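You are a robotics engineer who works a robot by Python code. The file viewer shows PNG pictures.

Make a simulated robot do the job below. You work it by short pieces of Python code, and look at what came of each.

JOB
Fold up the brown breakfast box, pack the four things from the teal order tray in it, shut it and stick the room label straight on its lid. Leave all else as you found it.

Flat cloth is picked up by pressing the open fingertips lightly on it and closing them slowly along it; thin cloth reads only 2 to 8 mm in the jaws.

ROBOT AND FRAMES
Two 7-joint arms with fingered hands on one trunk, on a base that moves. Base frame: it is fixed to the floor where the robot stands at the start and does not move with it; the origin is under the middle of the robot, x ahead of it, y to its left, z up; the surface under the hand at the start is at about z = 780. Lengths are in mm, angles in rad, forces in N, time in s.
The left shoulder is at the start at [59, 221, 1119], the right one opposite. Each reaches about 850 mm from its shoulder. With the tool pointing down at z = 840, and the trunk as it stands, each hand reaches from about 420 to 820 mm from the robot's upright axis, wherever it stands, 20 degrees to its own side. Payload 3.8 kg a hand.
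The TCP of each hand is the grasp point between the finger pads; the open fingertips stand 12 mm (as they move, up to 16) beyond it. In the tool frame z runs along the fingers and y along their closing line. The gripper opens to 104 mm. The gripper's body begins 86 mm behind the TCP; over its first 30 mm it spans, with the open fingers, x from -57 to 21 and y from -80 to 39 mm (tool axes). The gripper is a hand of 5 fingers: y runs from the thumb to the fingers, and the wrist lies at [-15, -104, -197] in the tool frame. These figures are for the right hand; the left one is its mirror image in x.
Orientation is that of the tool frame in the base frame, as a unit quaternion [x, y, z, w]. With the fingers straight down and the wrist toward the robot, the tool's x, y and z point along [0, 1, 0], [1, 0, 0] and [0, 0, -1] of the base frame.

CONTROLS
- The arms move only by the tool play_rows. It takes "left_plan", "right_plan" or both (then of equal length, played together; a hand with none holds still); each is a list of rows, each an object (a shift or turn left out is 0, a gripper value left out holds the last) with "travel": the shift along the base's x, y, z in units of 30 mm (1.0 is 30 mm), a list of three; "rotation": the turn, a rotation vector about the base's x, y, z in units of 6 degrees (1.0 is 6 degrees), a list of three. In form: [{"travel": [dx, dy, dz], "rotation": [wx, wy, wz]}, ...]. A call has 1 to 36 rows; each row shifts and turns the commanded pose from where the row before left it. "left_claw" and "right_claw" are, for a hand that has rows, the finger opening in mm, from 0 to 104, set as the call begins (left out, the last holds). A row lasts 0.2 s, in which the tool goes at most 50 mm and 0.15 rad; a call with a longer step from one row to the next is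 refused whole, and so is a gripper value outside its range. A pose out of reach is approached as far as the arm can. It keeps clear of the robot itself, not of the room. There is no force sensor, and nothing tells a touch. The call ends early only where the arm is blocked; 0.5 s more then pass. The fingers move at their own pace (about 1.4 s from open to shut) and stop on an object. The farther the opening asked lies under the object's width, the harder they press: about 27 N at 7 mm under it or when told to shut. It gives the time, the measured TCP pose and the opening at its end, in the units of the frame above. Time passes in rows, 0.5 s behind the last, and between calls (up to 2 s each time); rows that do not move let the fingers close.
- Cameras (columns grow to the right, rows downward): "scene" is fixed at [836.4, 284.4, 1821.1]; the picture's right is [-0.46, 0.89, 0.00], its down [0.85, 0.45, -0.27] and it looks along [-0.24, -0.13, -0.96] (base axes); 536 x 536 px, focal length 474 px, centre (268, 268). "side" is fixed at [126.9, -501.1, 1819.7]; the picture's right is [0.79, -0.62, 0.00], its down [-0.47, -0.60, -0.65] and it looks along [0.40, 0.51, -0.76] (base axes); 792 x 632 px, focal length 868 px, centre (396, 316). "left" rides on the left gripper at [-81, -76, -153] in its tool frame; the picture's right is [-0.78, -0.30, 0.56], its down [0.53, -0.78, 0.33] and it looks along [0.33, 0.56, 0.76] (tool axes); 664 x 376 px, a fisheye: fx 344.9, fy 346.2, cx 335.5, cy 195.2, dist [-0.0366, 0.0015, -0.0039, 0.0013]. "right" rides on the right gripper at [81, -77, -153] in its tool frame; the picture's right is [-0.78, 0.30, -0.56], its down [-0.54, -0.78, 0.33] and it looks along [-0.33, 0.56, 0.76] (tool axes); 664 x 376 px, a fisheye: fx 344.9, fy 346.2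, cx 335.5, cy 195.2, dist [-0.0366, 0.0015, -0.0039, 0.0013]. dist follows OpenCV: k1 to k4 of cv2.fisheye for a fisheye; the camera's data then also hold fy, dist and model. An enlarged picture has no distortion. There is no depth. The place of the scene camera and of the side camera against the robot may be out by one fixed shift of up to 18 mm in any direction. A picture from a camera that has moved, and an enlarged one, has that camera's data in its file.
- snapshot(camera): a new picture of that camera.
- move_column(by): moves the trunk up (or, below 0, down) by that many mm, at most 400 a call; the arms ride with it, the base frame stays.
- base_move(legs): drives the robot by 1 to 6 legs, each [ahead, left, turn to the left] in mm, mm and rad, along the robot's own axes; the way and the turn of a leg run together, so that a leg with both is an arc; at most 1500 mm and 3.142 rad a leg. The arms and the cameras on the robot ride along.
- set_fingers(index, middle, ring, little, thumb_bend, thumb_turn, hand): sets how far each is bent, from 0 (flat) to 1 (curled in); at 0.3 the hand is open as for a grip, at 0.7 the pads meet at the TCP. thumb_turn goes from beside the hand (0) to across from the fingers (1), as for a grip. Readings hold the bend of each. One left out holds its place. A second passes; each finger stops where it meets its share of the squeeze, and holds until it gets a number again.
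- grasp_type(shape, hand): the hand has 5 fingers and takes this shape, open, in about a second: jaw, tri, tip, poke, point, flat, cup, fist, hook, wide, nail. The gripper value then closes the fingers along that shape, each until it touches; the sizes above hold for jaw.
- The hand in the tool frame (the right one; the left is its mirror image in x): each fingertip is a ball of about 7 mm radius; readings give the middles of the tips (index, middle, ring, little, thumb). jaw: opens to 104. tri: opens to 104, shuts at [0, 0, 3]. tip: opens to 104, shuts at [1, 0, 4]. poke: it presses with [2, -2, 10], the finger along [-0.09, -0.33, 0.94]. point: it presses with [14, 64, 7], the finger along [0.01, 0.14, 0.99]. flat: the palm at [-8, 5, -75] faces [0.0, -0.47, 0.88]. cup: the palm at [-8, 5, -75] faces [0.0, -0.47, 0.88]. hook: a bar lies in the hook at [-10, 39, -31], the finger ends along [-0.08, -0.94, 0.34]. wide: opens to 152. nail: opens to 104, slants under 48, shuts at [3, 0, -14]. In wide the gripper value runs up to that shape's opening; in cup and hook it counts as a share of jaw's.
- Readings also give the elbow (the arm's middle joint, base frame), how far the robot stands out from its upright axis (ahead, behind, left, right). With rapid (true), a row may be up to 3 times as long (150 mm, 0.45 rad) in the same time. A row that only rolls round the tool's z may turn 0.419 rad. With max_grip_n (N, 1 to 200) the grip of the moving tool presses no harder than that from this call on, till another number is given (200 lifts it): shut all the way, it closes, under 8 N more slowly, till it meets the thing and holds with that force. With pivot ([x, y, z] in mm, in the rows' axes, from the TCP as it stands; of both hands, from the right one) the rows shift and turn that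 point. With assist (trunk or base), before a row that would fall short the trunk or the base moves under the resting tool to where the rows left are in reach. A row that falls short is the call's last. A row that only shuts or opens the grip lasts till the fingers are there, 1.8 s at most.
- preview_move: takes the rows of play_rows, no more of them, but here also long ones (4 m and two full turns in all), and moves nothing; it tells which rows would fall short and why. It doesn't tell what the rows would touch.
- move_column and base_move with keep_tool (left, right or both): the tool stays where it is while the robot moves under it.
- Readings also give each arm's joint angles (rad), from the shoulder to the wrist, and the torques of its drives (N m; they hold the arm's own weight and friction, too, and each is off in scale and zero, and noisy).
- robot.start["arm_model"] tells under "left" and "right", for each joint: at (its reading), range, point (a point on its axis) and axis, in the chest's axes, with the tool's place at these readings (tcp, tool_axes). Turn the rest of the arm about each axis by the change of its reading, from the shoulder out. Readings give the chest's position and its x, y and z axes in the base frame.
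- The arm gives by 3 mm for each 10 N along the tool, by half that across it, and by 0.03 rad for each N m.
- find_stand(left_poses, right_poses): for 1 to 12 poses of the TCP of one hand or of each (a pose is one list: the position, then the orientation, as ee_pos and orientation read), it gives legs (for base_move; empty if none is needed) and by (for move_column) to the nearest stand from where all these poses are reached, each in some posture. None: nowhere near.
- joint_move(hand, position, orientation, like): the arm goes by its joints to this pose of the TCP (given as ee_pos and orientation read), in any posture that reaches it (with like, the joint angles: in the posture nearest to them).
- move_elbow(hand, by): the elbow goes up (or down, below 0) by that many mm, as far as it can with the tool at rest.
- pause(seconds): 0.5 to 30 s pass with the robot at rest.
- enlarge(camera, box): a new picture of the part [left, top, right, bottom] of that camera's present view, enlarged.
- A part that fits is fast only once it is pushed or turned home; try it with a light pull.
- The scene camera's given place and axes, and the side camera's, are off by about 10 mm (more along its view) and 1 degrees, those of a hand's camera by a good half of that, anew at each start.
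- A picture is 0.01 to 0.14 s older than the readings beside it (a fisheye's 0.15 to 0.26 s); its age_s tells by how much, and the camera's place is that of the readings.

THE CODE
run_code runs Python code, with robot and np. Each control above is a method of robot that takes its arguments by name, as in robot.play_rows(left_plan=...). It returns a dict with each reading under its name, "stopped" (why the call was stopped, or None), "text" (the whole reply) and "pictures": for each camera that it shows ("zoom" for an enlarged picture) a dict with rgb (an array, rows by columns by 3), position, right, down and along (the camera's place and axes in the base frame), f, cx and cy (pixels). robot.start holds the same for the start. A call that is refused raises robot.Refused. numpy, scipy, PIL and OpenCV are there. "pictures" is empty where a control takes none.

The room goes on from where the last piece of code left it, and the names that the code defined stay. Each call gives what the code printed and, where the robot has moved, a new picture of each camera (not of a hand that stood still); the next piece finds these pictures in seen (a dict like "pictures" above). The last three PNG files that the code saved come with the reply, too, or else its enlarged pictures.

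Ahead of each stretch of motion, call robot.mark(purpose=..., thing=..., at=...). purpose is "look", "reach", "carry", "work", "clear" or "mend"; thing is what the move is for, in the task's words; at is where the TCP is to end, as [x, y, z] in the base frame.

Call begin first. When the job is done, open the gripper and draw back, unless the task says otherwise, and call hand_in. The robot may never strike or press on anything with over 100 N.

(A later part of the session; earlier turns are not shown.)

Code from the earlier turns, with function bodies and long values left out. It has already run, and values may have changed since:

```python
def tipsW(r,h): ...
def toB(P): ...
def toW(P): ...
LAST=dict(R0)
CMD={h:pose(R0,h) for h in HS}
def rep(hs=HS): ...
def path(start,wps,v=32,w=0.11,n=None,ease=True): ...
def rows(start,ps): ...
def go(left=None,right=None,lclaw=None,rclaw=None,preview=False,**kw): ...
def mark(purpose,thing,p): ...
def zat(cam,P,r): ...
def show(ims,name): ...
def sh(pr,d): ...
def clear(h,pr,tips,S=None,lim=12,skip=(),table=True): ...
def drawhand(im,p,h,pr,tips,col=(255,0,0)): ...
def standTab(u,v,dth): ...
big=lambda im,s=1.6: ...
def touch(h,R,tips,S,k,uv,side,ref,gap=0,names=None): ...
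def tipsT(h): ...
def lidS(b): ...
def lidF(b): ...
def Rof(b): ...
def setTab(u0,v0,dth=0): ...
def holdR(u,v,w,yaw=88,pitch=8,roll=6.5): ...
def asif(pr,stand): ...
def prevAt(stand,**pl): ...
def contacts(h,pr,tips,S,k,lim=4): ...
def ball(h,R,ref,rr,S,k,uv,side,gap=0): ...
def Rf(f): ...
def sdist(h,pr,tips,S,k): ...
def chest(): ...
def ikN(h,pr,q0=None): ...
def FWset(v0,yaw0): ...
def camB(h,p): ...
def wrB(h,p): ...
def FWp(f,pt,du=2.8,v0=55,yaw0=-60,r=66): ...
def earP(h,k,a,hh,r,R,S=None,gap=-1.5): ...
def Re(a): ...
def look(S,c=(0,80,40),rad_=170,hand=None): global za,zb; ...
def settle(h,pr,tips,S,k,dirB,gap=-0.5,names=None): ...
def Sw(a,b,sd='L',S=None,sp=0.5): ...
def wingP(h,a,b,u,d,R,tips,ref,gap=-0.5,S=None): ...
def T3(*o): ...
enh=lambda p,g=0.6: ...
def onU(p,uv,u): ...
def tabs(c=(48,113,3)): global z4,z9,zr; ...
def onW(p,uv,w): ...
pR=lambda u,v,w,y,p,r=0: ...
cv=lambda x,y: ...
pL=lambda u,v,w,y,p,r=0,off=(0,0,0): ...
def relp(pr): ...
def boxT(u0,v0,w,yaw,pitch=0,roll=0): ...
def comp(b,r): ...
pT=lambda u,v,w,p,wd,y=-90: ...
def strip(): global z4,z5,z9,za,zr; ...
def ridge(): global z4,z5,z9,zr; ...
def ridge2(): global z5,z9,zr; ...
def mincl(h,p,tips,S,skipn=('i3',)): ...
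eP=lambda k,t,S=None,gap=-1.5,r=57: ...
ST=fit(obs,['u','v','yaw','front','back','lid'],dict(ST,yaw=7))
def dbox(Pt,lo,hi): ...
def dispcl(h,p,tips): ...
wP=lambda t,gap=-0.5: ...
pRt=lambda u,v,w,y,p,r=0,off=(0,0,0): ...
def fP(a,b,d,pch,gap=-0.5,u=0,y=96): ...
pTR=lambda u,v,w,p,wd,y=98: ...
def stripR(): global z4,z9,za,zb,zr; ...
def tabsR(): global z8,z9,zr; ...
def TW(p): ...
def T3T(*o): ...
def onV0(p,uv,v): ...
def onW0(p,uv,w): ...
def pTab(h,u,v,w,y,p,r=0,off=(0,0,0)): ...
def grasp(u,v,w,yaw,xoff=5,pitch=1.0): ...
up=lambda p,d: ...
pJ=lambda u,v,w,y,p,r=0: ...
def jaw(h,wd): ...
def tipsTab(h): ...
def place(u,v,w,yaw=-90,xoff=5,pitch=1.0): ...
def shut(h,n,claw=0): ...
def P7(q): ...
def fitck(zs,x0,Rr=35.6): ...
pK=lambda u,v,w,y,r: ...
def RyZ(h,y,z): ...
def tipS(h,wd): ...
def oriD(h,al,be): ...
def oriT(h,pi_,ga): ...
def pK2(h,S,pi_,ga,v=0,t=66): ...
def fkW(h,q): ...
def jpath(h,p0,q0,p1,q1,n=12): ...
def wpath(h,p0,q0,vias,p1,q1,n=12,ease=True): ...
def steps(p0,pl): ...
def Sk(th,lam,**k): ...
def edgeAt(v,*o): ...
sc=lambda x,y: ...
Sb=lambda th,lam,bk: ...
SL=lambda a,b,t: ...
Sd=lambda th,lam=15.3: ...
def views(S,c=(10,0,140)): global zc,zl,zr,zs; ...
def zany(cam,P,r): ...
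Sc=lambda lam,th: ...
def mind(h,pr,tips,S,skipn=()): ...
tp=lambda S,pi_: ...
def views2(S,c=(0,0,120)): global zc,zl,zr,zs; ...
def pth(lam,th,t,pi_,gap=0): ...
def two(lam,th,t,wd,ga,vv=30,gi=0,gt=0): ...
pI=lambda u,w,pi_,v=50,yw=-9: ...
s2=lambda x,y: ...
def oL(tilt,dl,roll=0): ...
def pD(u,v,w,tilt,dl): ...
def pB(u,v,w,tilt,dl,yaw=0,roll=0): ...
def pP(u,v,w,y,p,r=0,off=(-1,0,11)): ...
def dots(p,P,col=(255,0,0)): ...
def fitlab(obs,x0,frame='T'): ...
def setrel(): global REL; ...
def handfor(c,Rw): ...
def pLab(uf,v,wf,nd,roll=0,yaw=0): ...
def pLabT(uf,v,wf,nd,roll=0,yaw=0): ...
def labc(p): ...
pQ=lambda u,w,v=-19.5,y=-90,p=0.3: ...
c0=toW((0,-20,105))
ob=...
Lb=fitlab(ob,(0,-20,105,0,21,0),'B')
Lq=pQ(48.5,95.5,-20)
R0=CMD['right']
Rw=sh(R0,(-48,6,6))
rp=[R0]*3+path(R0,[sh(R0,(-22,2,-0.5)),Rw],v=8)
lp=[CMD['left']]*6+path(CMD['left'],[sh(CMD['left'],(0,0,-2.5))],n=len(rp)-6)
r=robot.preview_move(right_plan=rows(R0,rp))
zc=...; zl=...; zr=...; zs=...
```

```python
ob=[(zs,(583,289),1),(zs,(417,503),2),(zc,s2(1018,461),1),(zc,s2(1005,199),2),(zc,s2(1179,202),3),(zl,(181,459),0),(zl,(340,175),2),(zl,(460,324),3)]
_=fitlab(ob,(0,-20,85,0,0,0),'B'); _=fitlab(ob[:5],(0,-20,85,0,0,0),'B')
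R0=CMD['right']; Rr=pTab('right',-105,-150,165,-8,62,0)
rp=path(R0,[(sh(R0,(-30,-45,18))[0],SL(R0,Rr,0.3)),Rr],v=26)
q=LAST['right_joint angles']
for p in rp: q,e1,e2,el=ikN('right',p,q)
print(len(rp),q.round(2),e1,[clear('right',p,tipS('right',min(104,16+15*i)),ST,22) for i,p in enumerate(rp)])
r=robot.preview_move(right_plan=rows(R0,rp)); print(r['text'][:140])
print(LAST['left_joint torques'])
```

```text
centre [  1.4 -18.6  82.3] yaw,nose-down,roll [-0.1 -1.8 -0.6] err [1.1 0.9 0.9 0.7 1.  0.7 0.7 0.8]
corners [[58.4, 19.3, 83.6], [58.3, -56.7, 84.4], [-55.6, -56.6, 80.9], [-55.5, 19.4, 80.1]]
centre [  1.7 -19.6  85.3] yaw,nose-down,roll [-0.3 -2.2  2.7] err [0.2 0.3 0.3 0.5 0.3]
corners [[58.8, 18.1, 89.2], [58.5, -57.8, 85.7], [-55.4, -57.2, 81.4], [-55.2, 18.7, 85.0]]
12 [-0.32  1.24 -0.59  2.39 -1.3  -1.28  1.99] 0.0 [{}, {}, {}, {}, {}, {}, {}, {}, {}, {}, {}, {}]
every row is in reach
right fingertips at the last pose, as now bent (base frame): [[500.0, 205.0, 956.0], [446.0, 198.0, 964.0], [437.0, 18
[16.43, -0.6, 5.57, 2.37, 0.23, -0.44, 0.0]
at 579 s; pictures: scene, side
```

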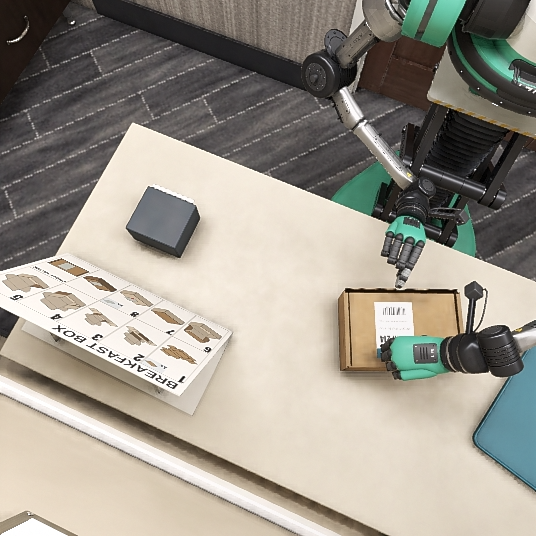

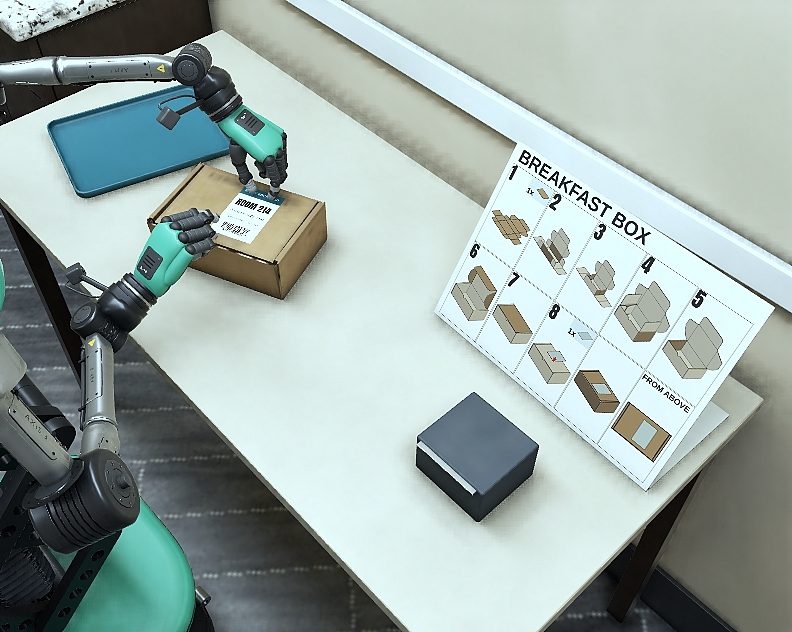

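```python
rp=path(R0,[(sh(R0,(-24,-14,28))[0],SL(R0,Rr,0.15)),Rr],v=26)
Lq=sh(CMD['left'],(0,0,-5.5)); lp=path(CMD['left'],[Lq],n=5)
r=robot.preview_move(right_plan=rows(R0,rp))
if 'every row' in r['text']:
    mark('work','room label',Lq[0])
    go(left=lp,right=rp,rclaw=104); rep(); print(LAST['left_joint torques'],tipsT('left')[[0,4]])
    zl=zany('left',toW((0,-20,85)),100); zs=zat('side',toW((0,0,60)),140)
    show([zl,zs],'b.png')
else: print(r['text'][:300])
```

```text
left tcp [ 45.8 -20.3  97.3] ypr [-90.    0.6   0.1] err [-3.1  0.3  5.7] [-0.2 -0.2 -0. ] w 20.8 tip q [ 1.2   0.33 -1.15  1.17 -1.76  1.03  2.61]
   tips [[45.9, -38.4, 93.5], [53.9, -16.7, 144.5], [70.0, -12.4, 153.1], [82.2, -12.0, 159.2], [45.0, -1.5, 93.1]]
right tcp [-217.9 -177.6  164.9] ypr [-30.3  62.1   0.1] err [-1.9  0.4 -0.1] [ 0.1 -0.1  0.3] w 91.9 tip q [-0.11  1.32 -0.82  2.39 -1.26 -1.35  2.02]
   tips [[-192.5, -191.2, 216.7], [-259.6, -163.1, 183.8], [-275.2, -172.6, 184.6], [-287.3, -180.0, 187.1], [-239.7, -164.3, 111.9]]
[11.9, -0.24, 2.81, 1.18, -0.2, 0.02, 0.0] [[  0.1  18.    4. ]
 [ -0.8 -18.9   4. ]]
at 585 s; pictures: scene, right, side, b.png
```

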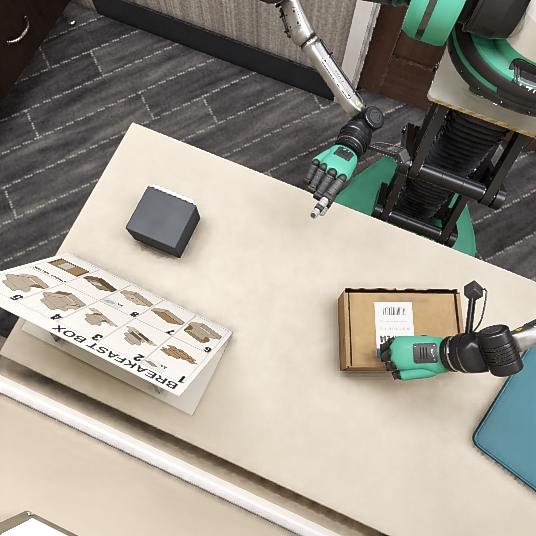

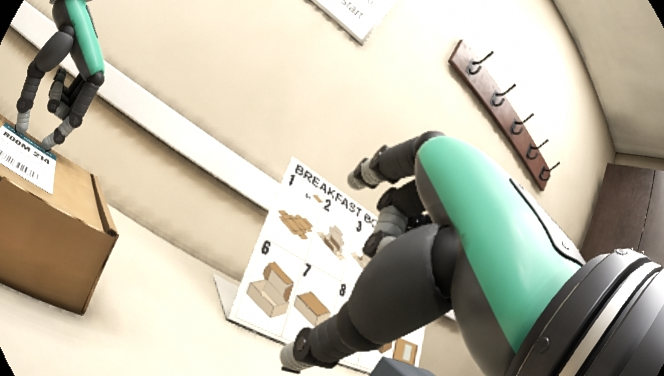

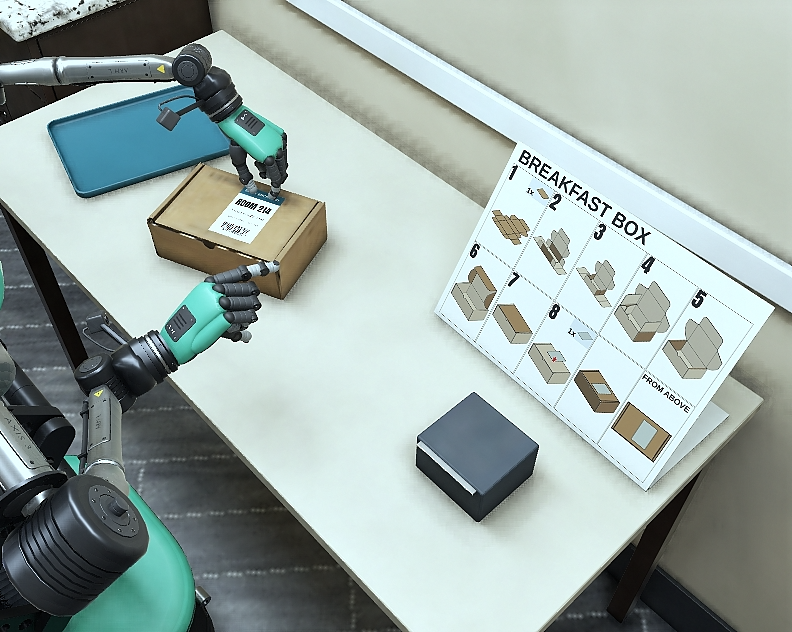

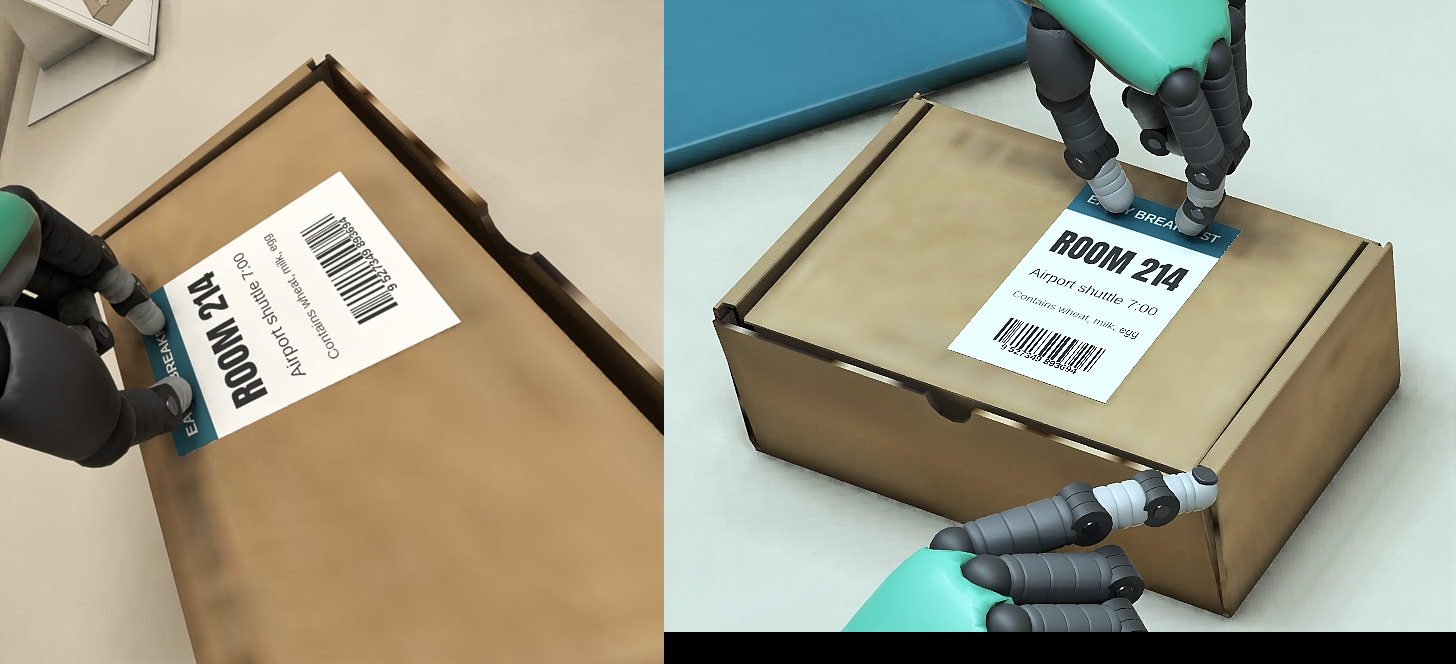

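```python
Lq=pQ(3,85.8,-19.5)
lp=path(CMD['left'],[pQ(47,100,-20),pQ(25,105,-19.5),pQ(4,100,-19.5)],v=14)+path(pQ(4,100,-19.5),[Lq],n=4)+[Lq]
mark('work','room label',Lq[0])
go(left=lp); rep(['left']); print(LAST['left_joint torques'],tipsT('left')[[0,4]])
zl=zany('left',toW((-20,-20,85)),100); zs=zat('side',toW((0,0,60)),140)
show([zl,zs],'b.png')
```

```text
left tcp [  2.9 -21.1  95.9] ypr [-90.    0.5   0.1] err [-0.5 -1.   6. ] [-0.1 -0.2 -0. ] w 22.5 tip q [ 1.16  0.4  -1.18  1.38 -1.85  1.02  2.78]
   tips [[3.0, -39.1, 92.1], [11.0, -17.5, 143.1], [27.1, -13.3, 151.7], [39.3, -12.8, 157.8], [4.2, -2.1, 92.4]]
[10.52, 0.69, 3.5, 1.19, -0.13, -0.12, -0.11] [[  0.1  18.    4. ]
 [  1.3 -19.    3.3]]
at 590 s; pictures: scene, left, side, b.png
```

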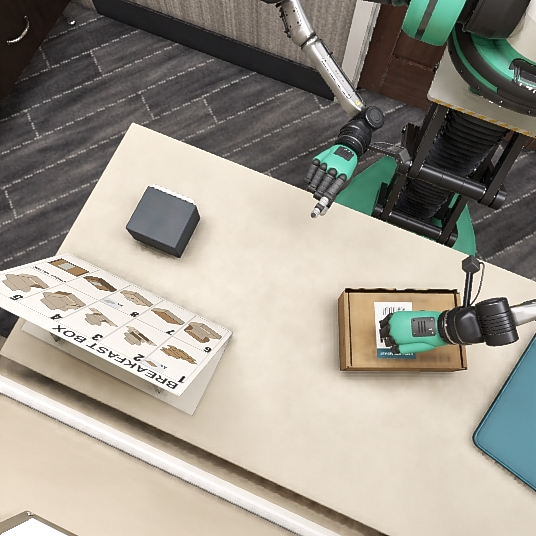

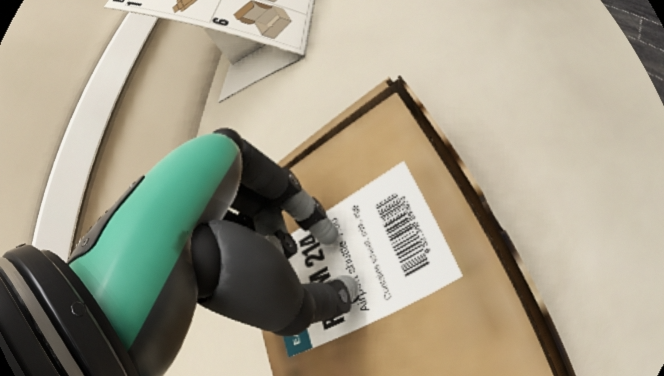

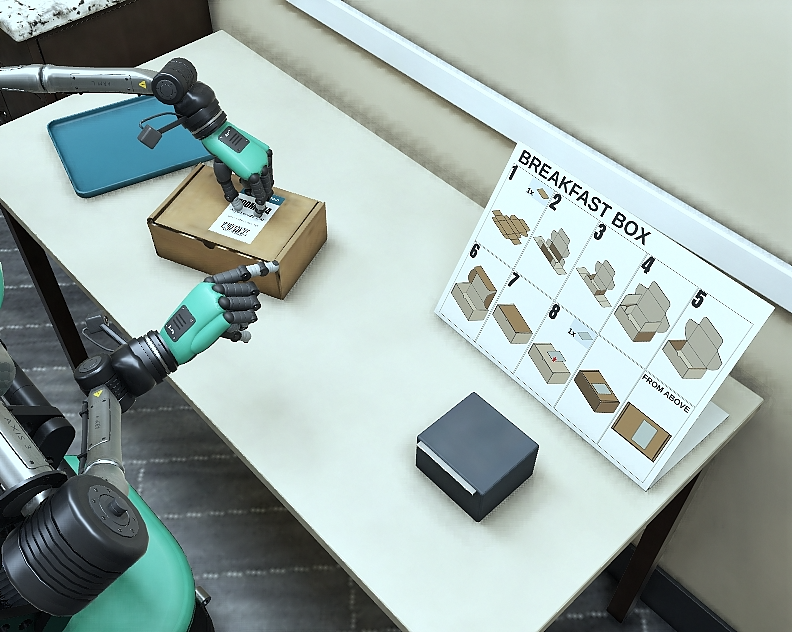

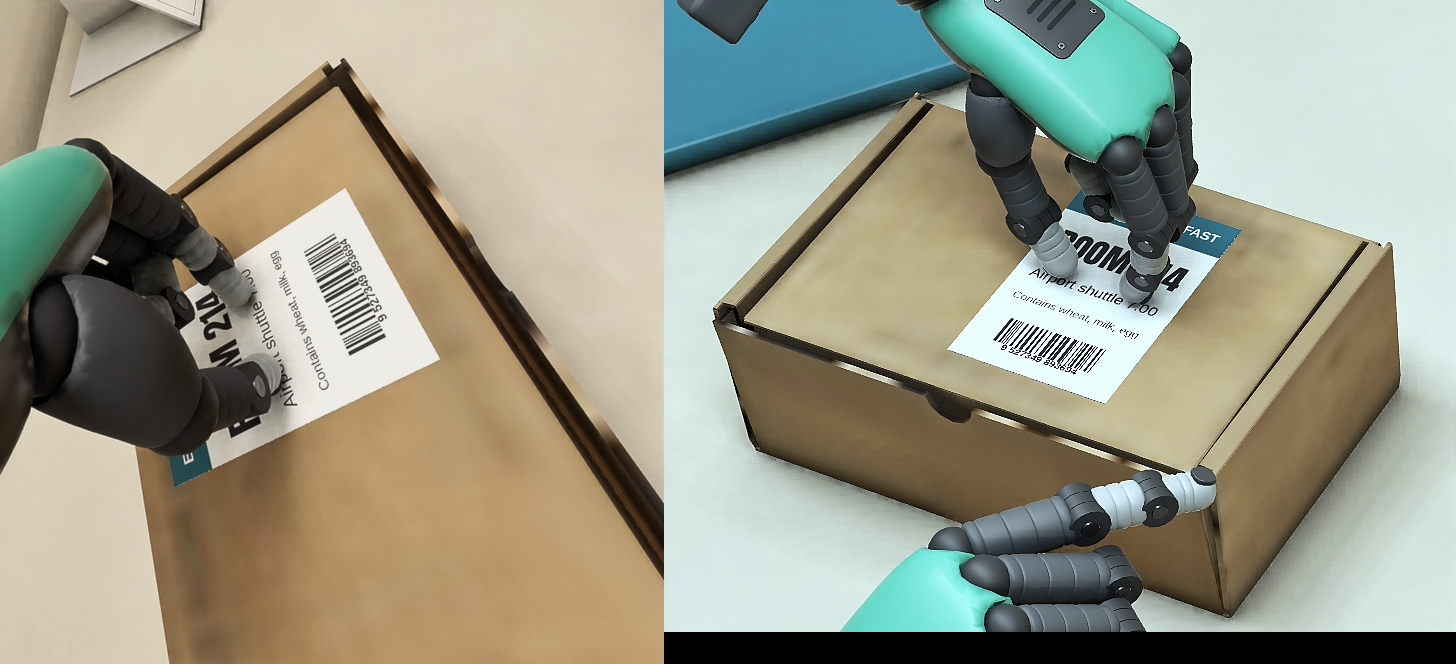

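```python
Lq=pQ(-42,85.2,-19.5,-92)
lp=path(CMD['left'],[pQ(2,99,-19.5),pQ(-20,104,-19.5,-91),pQ(-41,99,-19.5,-92)],v=14)+path(pQ(-41,99,-19.5,-92),[Lq],n=4)+[Lq]
r=robot.preview_move(left_plan=rows(CMD['left'],lp))
if 'every row' in r['text']:
    mark('work','room label',Lq[0])
    go(left=lp); rep(['left']); print(LAST['left_joint torques'],tipsT('left')[[0,4]])
    zl=zany('left',toW((-40,-20,85)),100); zs=zat('side',toW((0,0,60)),140)
    show([zl,zs],'b.png')
else: print(r['text'][:300])
```

```text
left tcp [-42.  -20.6  95.3] ypr [-91.9   0.3   0.3] err [-0.4 -0.5  6. ] [ 0.1 -0.3  0.1] w 23.8 tip q [ 1.12  0.44 -1.21  1.54 -1.92  1.02  2.88]
   tips [[-42.4, -37.9, 92.6], [-34.0, -17.5, 142.5], [-17.8, -13.8, 151.2], [-6.1, -13.9, 157.3], [-41.2, -1.7, 92.6]]
[11.6, -0.13, 3.91, 1.16, -0.06, -0.26, -0.03] [[  0.2  17.3   2.8]
 [  0.2 -19.    2.6]]
at 598 s; pictures: scene, left, side, b.png
```

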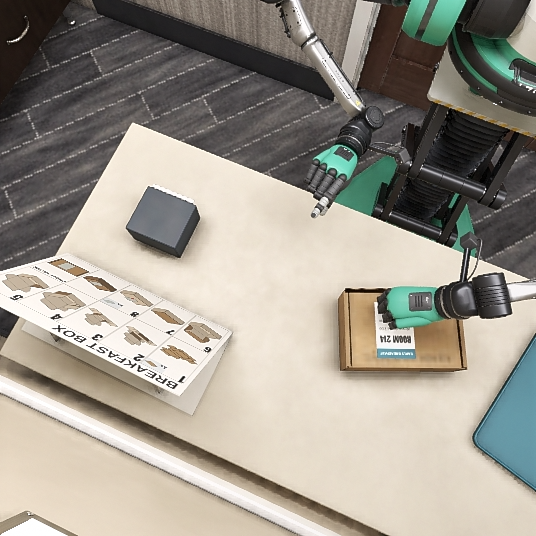

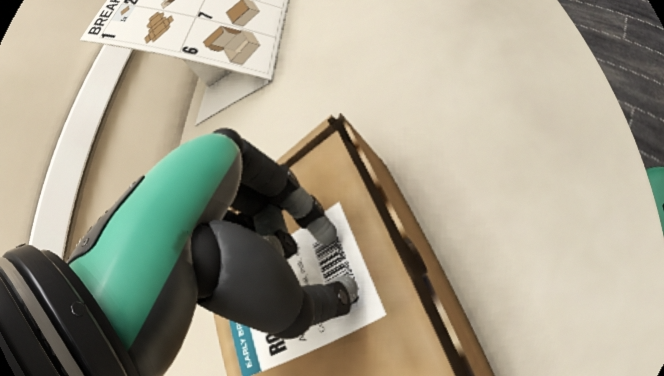

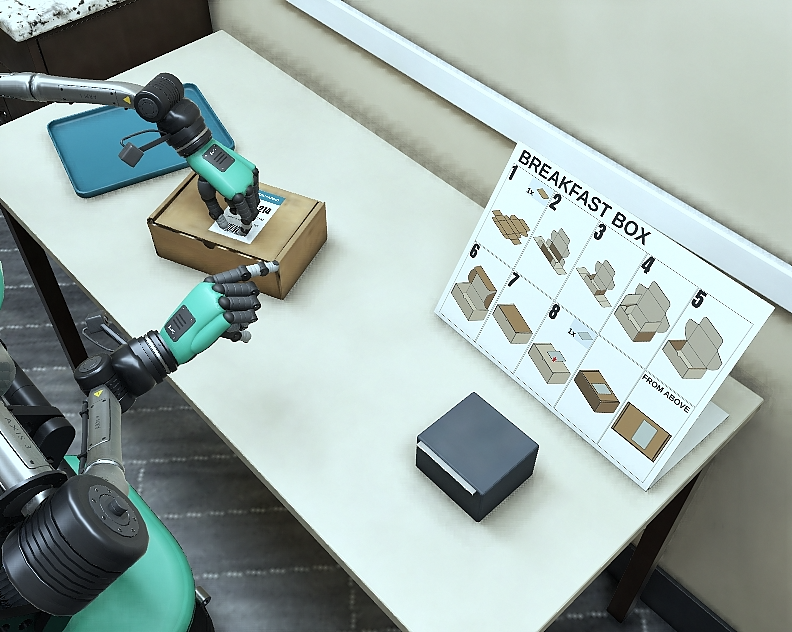

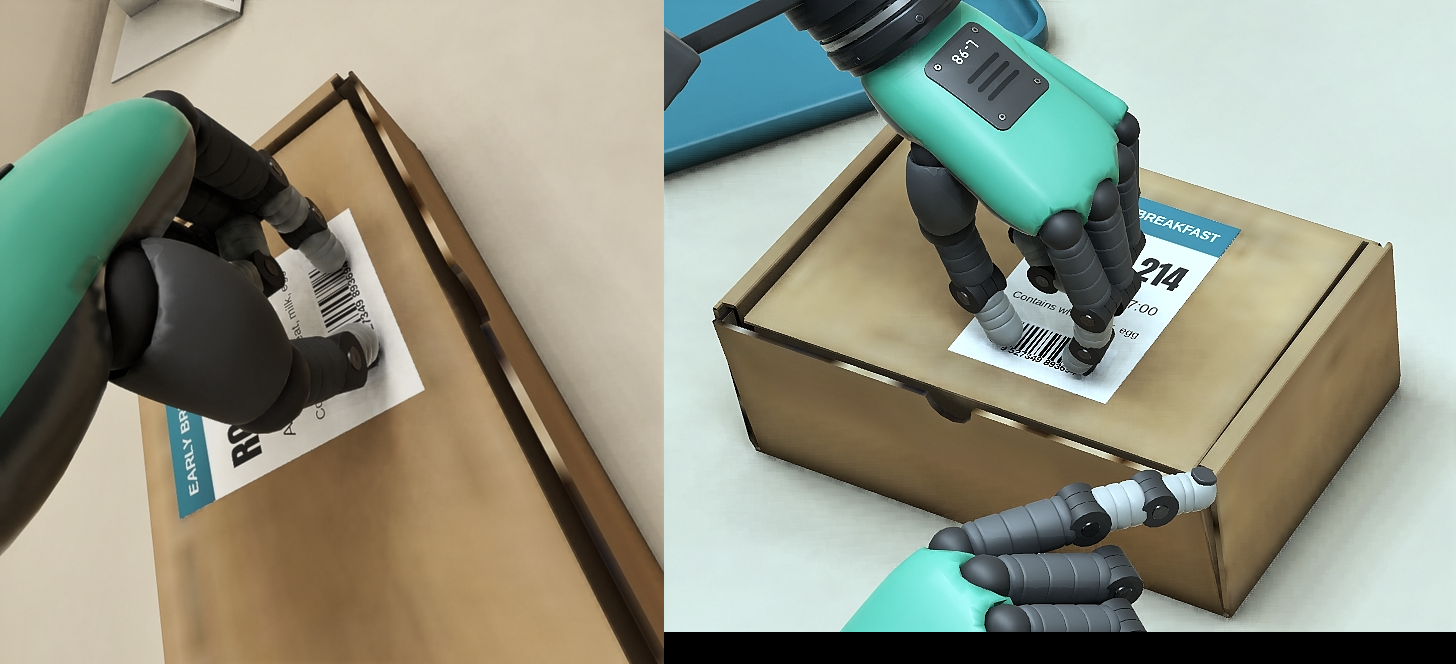

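```python
L0=CMD['left']; La=pQ(-38,135,-8,-90,4); Lr=pP(-20,215,205,-68,20,-6)
lp1=path(L0,[pQ(-42,104,-19.5,-92),La],v=16); lp2=path(La,[Lr],v=34)
r=robot.preview_move(left_plan=rows(L0,lp1+lp2)); print(len(lp1),len(lp2),r['text'][:60],[clear('left',p,tipS('left',104),ST,25) for p in lp2[::3]])
if 'every row' in r['text']:
    mark('clear','room label',Lr[0])
    go(left=lp1); go(left=lp2,lclaw=104); rep()
    zs=zat('side',toW((0,0,50)),150); zc=zat('scene',toW((0,0,60)),160)
    show([zs,big(zc['rgb'],632/536)],'c.png')
    zl=zany('left',toW((-10,20,60)),150); zr=zany('right',toW((-20,-40,60)),150); show([zl,zr],'b.png')
```

```text
6 10 every row is in reach
left fingertips at the last pose, as n [{}, {}, {}, {}]
left tcp [-20.  219.6 214.8] ypr [-68.1  20.3  -5.7] err [-0.5  0.3 -0.4] [-0.  -0.4 -0. ] w 98.5 tip q [ 0.02  1.35 -0.01  2.26 -1.54  0.67  2.95]
   tips [[2.0, 169.0, 232.8], [-15.0, 242.4, 256.6], [-2.7, 254.8, 261.9], [7.7, 261.6, 266.3], [-43.4, 269.7, 191.6]]
right tcp [-217.5 -177.6  164.6] ypr [-30.3  61.9   0.1] err [-1.5  0.3 -0.4] [0.1 0.1 0.2] w 91.9 tip q [-0.11  1.32 -0.82  2.39 -1.26 -1.36  2.02]
   tips [[-192.0, -191.4, 216.3], [-259.1, -163.2, 183.6], [-274.8, -172.7, 184.5], [-286.9, -180.1, 187.0], [-239.4, -164.2, 111.6]]
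at 608 s; pictures: scene, left, side, c.png, b.png
```

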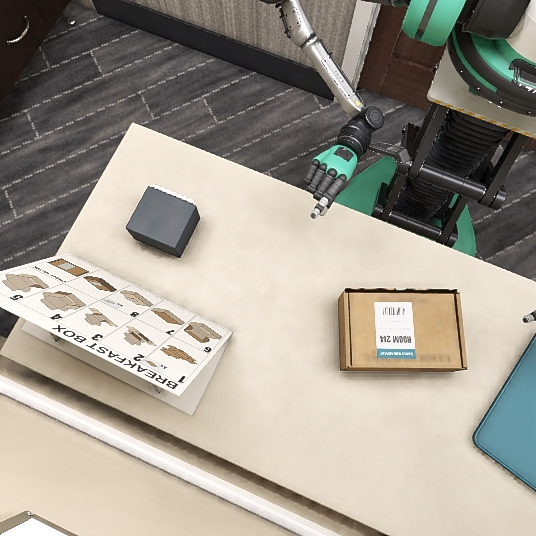

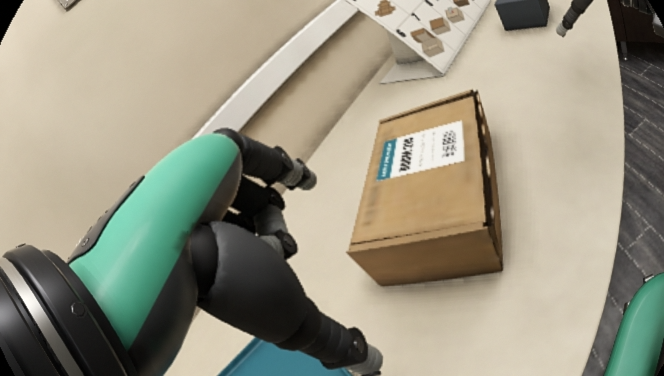

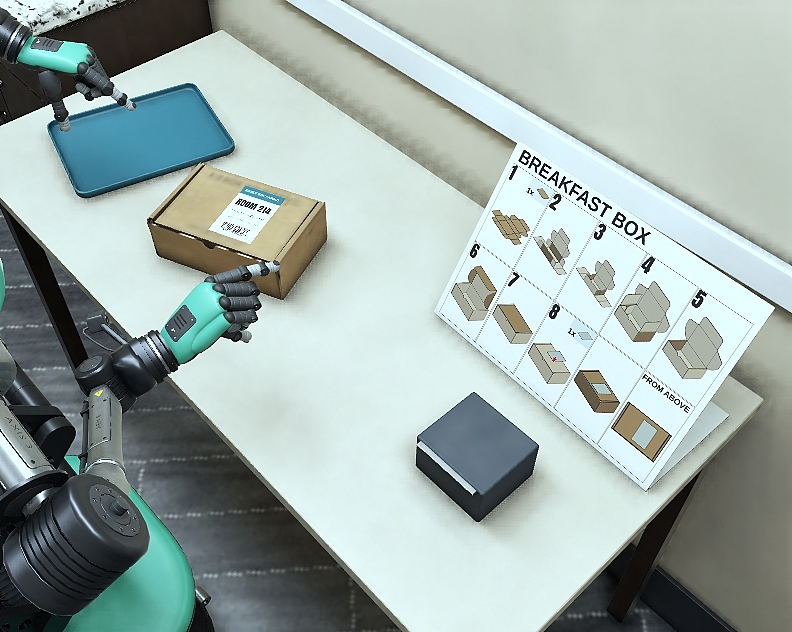

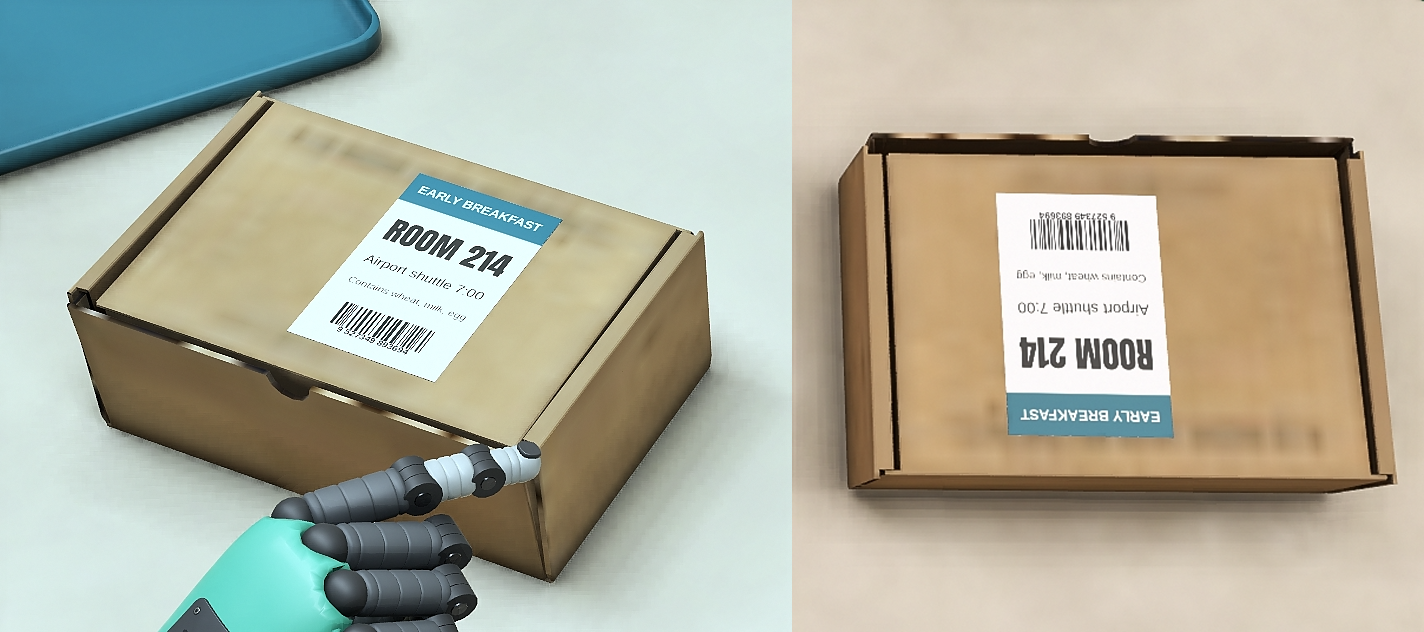

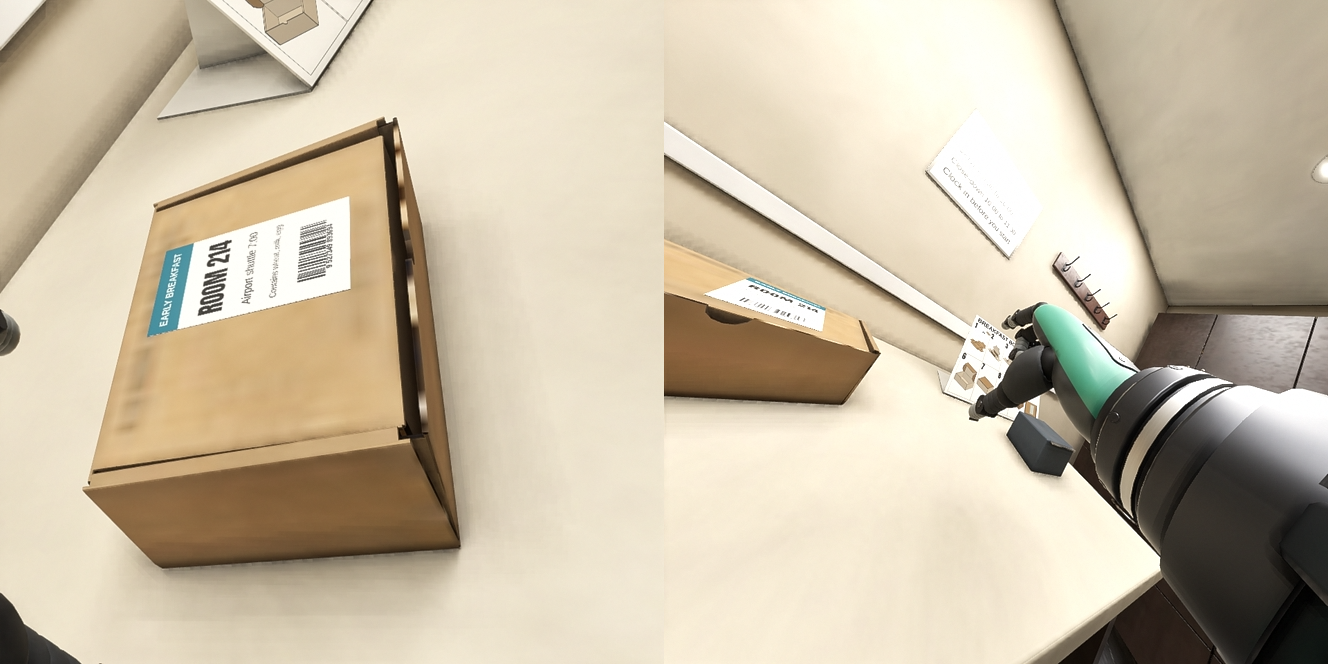

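```python
ob=[(zs,(418,173),0),(zs,(562,219),1),(zs,(435,382),2),(zs,(287,331),3),(zc,s2(1173,438),0),(zc,s2(1007,436),1),(zc,s2(996,193),2),(zc,s2(1156,196),3)]
_=fitlab(ob,(0,-20,85,0,0,0),'B')
a=robot.snapshot(camera='side')['pictures']['side']['rgb']; b=robot.snapshot(camera='scene')['pictures']['scene']['rgb']
st=robot.start['pictures']
show([st['side']['rgb'],a],'a.png'); show([st['scene']['rgb'],b],'b.png')
```

```text
centre [  1.7 -19.1  83.1] yaw,nose-down,roll [-0.2 -1.9  0.3] err [0.5 0.5 0.3 0.4 0.4 0.8 0.5 0.7]
corners [[58.8, 18.7, 85.3], [58.6, -57.3, 84.9], [-55.3, -57.0, 81.0], [-55.1, 19.0, 81.4]]
at 611 s; pictures: a.png, b.png
```

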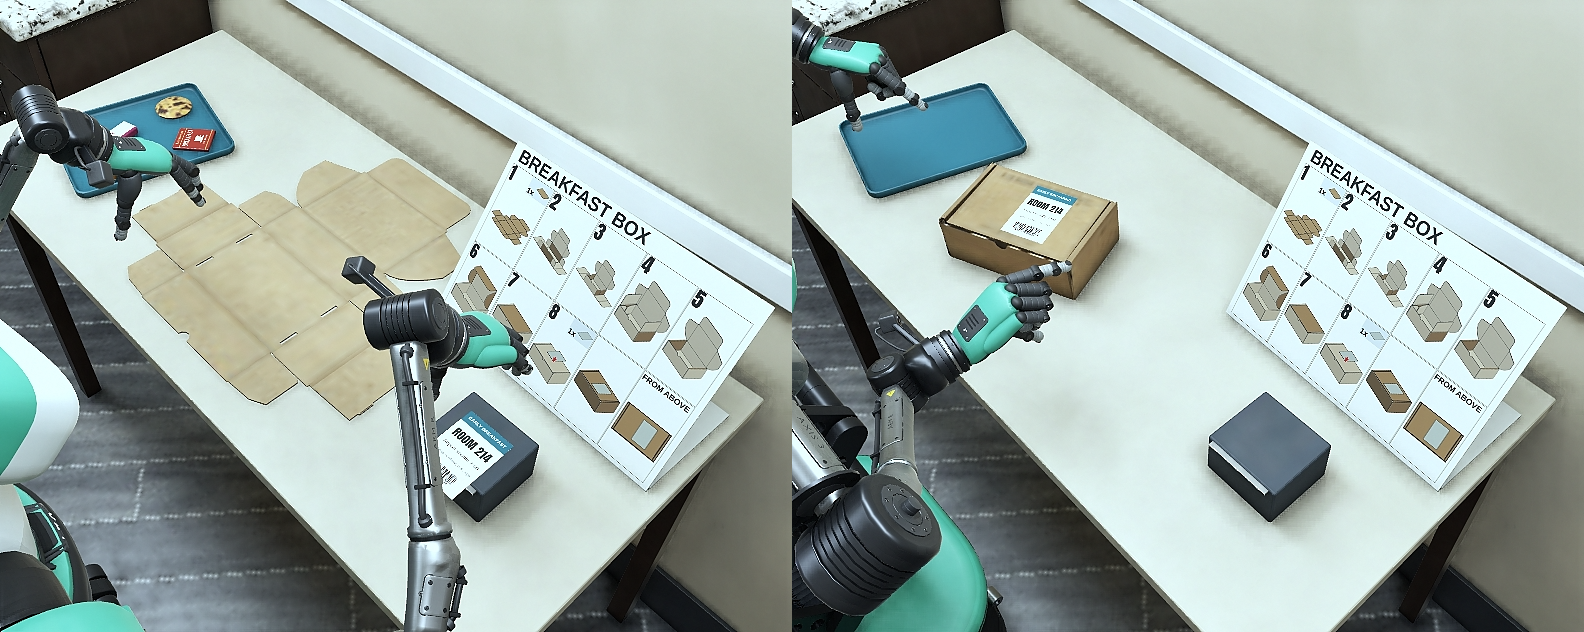

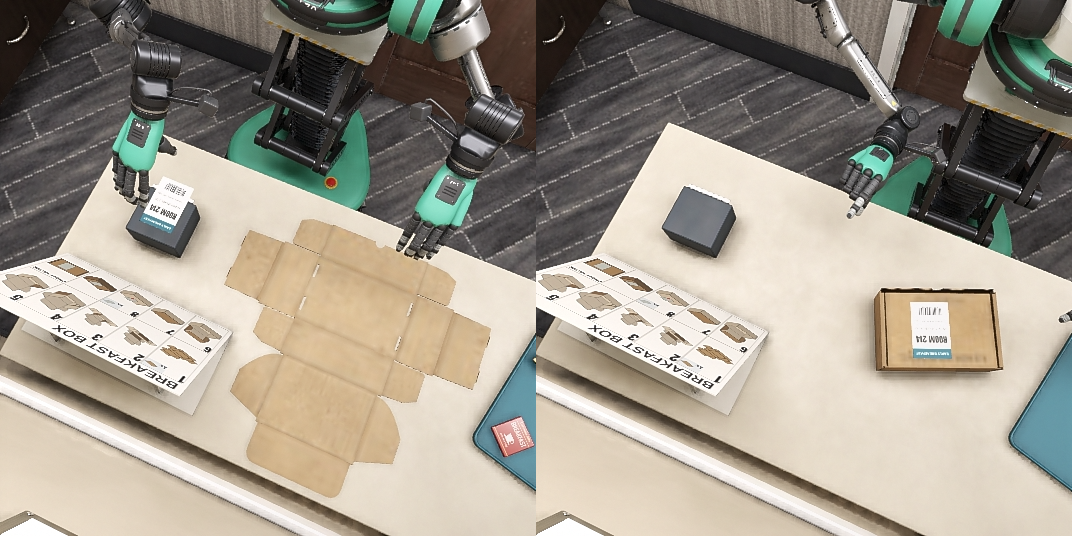

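Request:
hand_in()

```text
Handed in.
```

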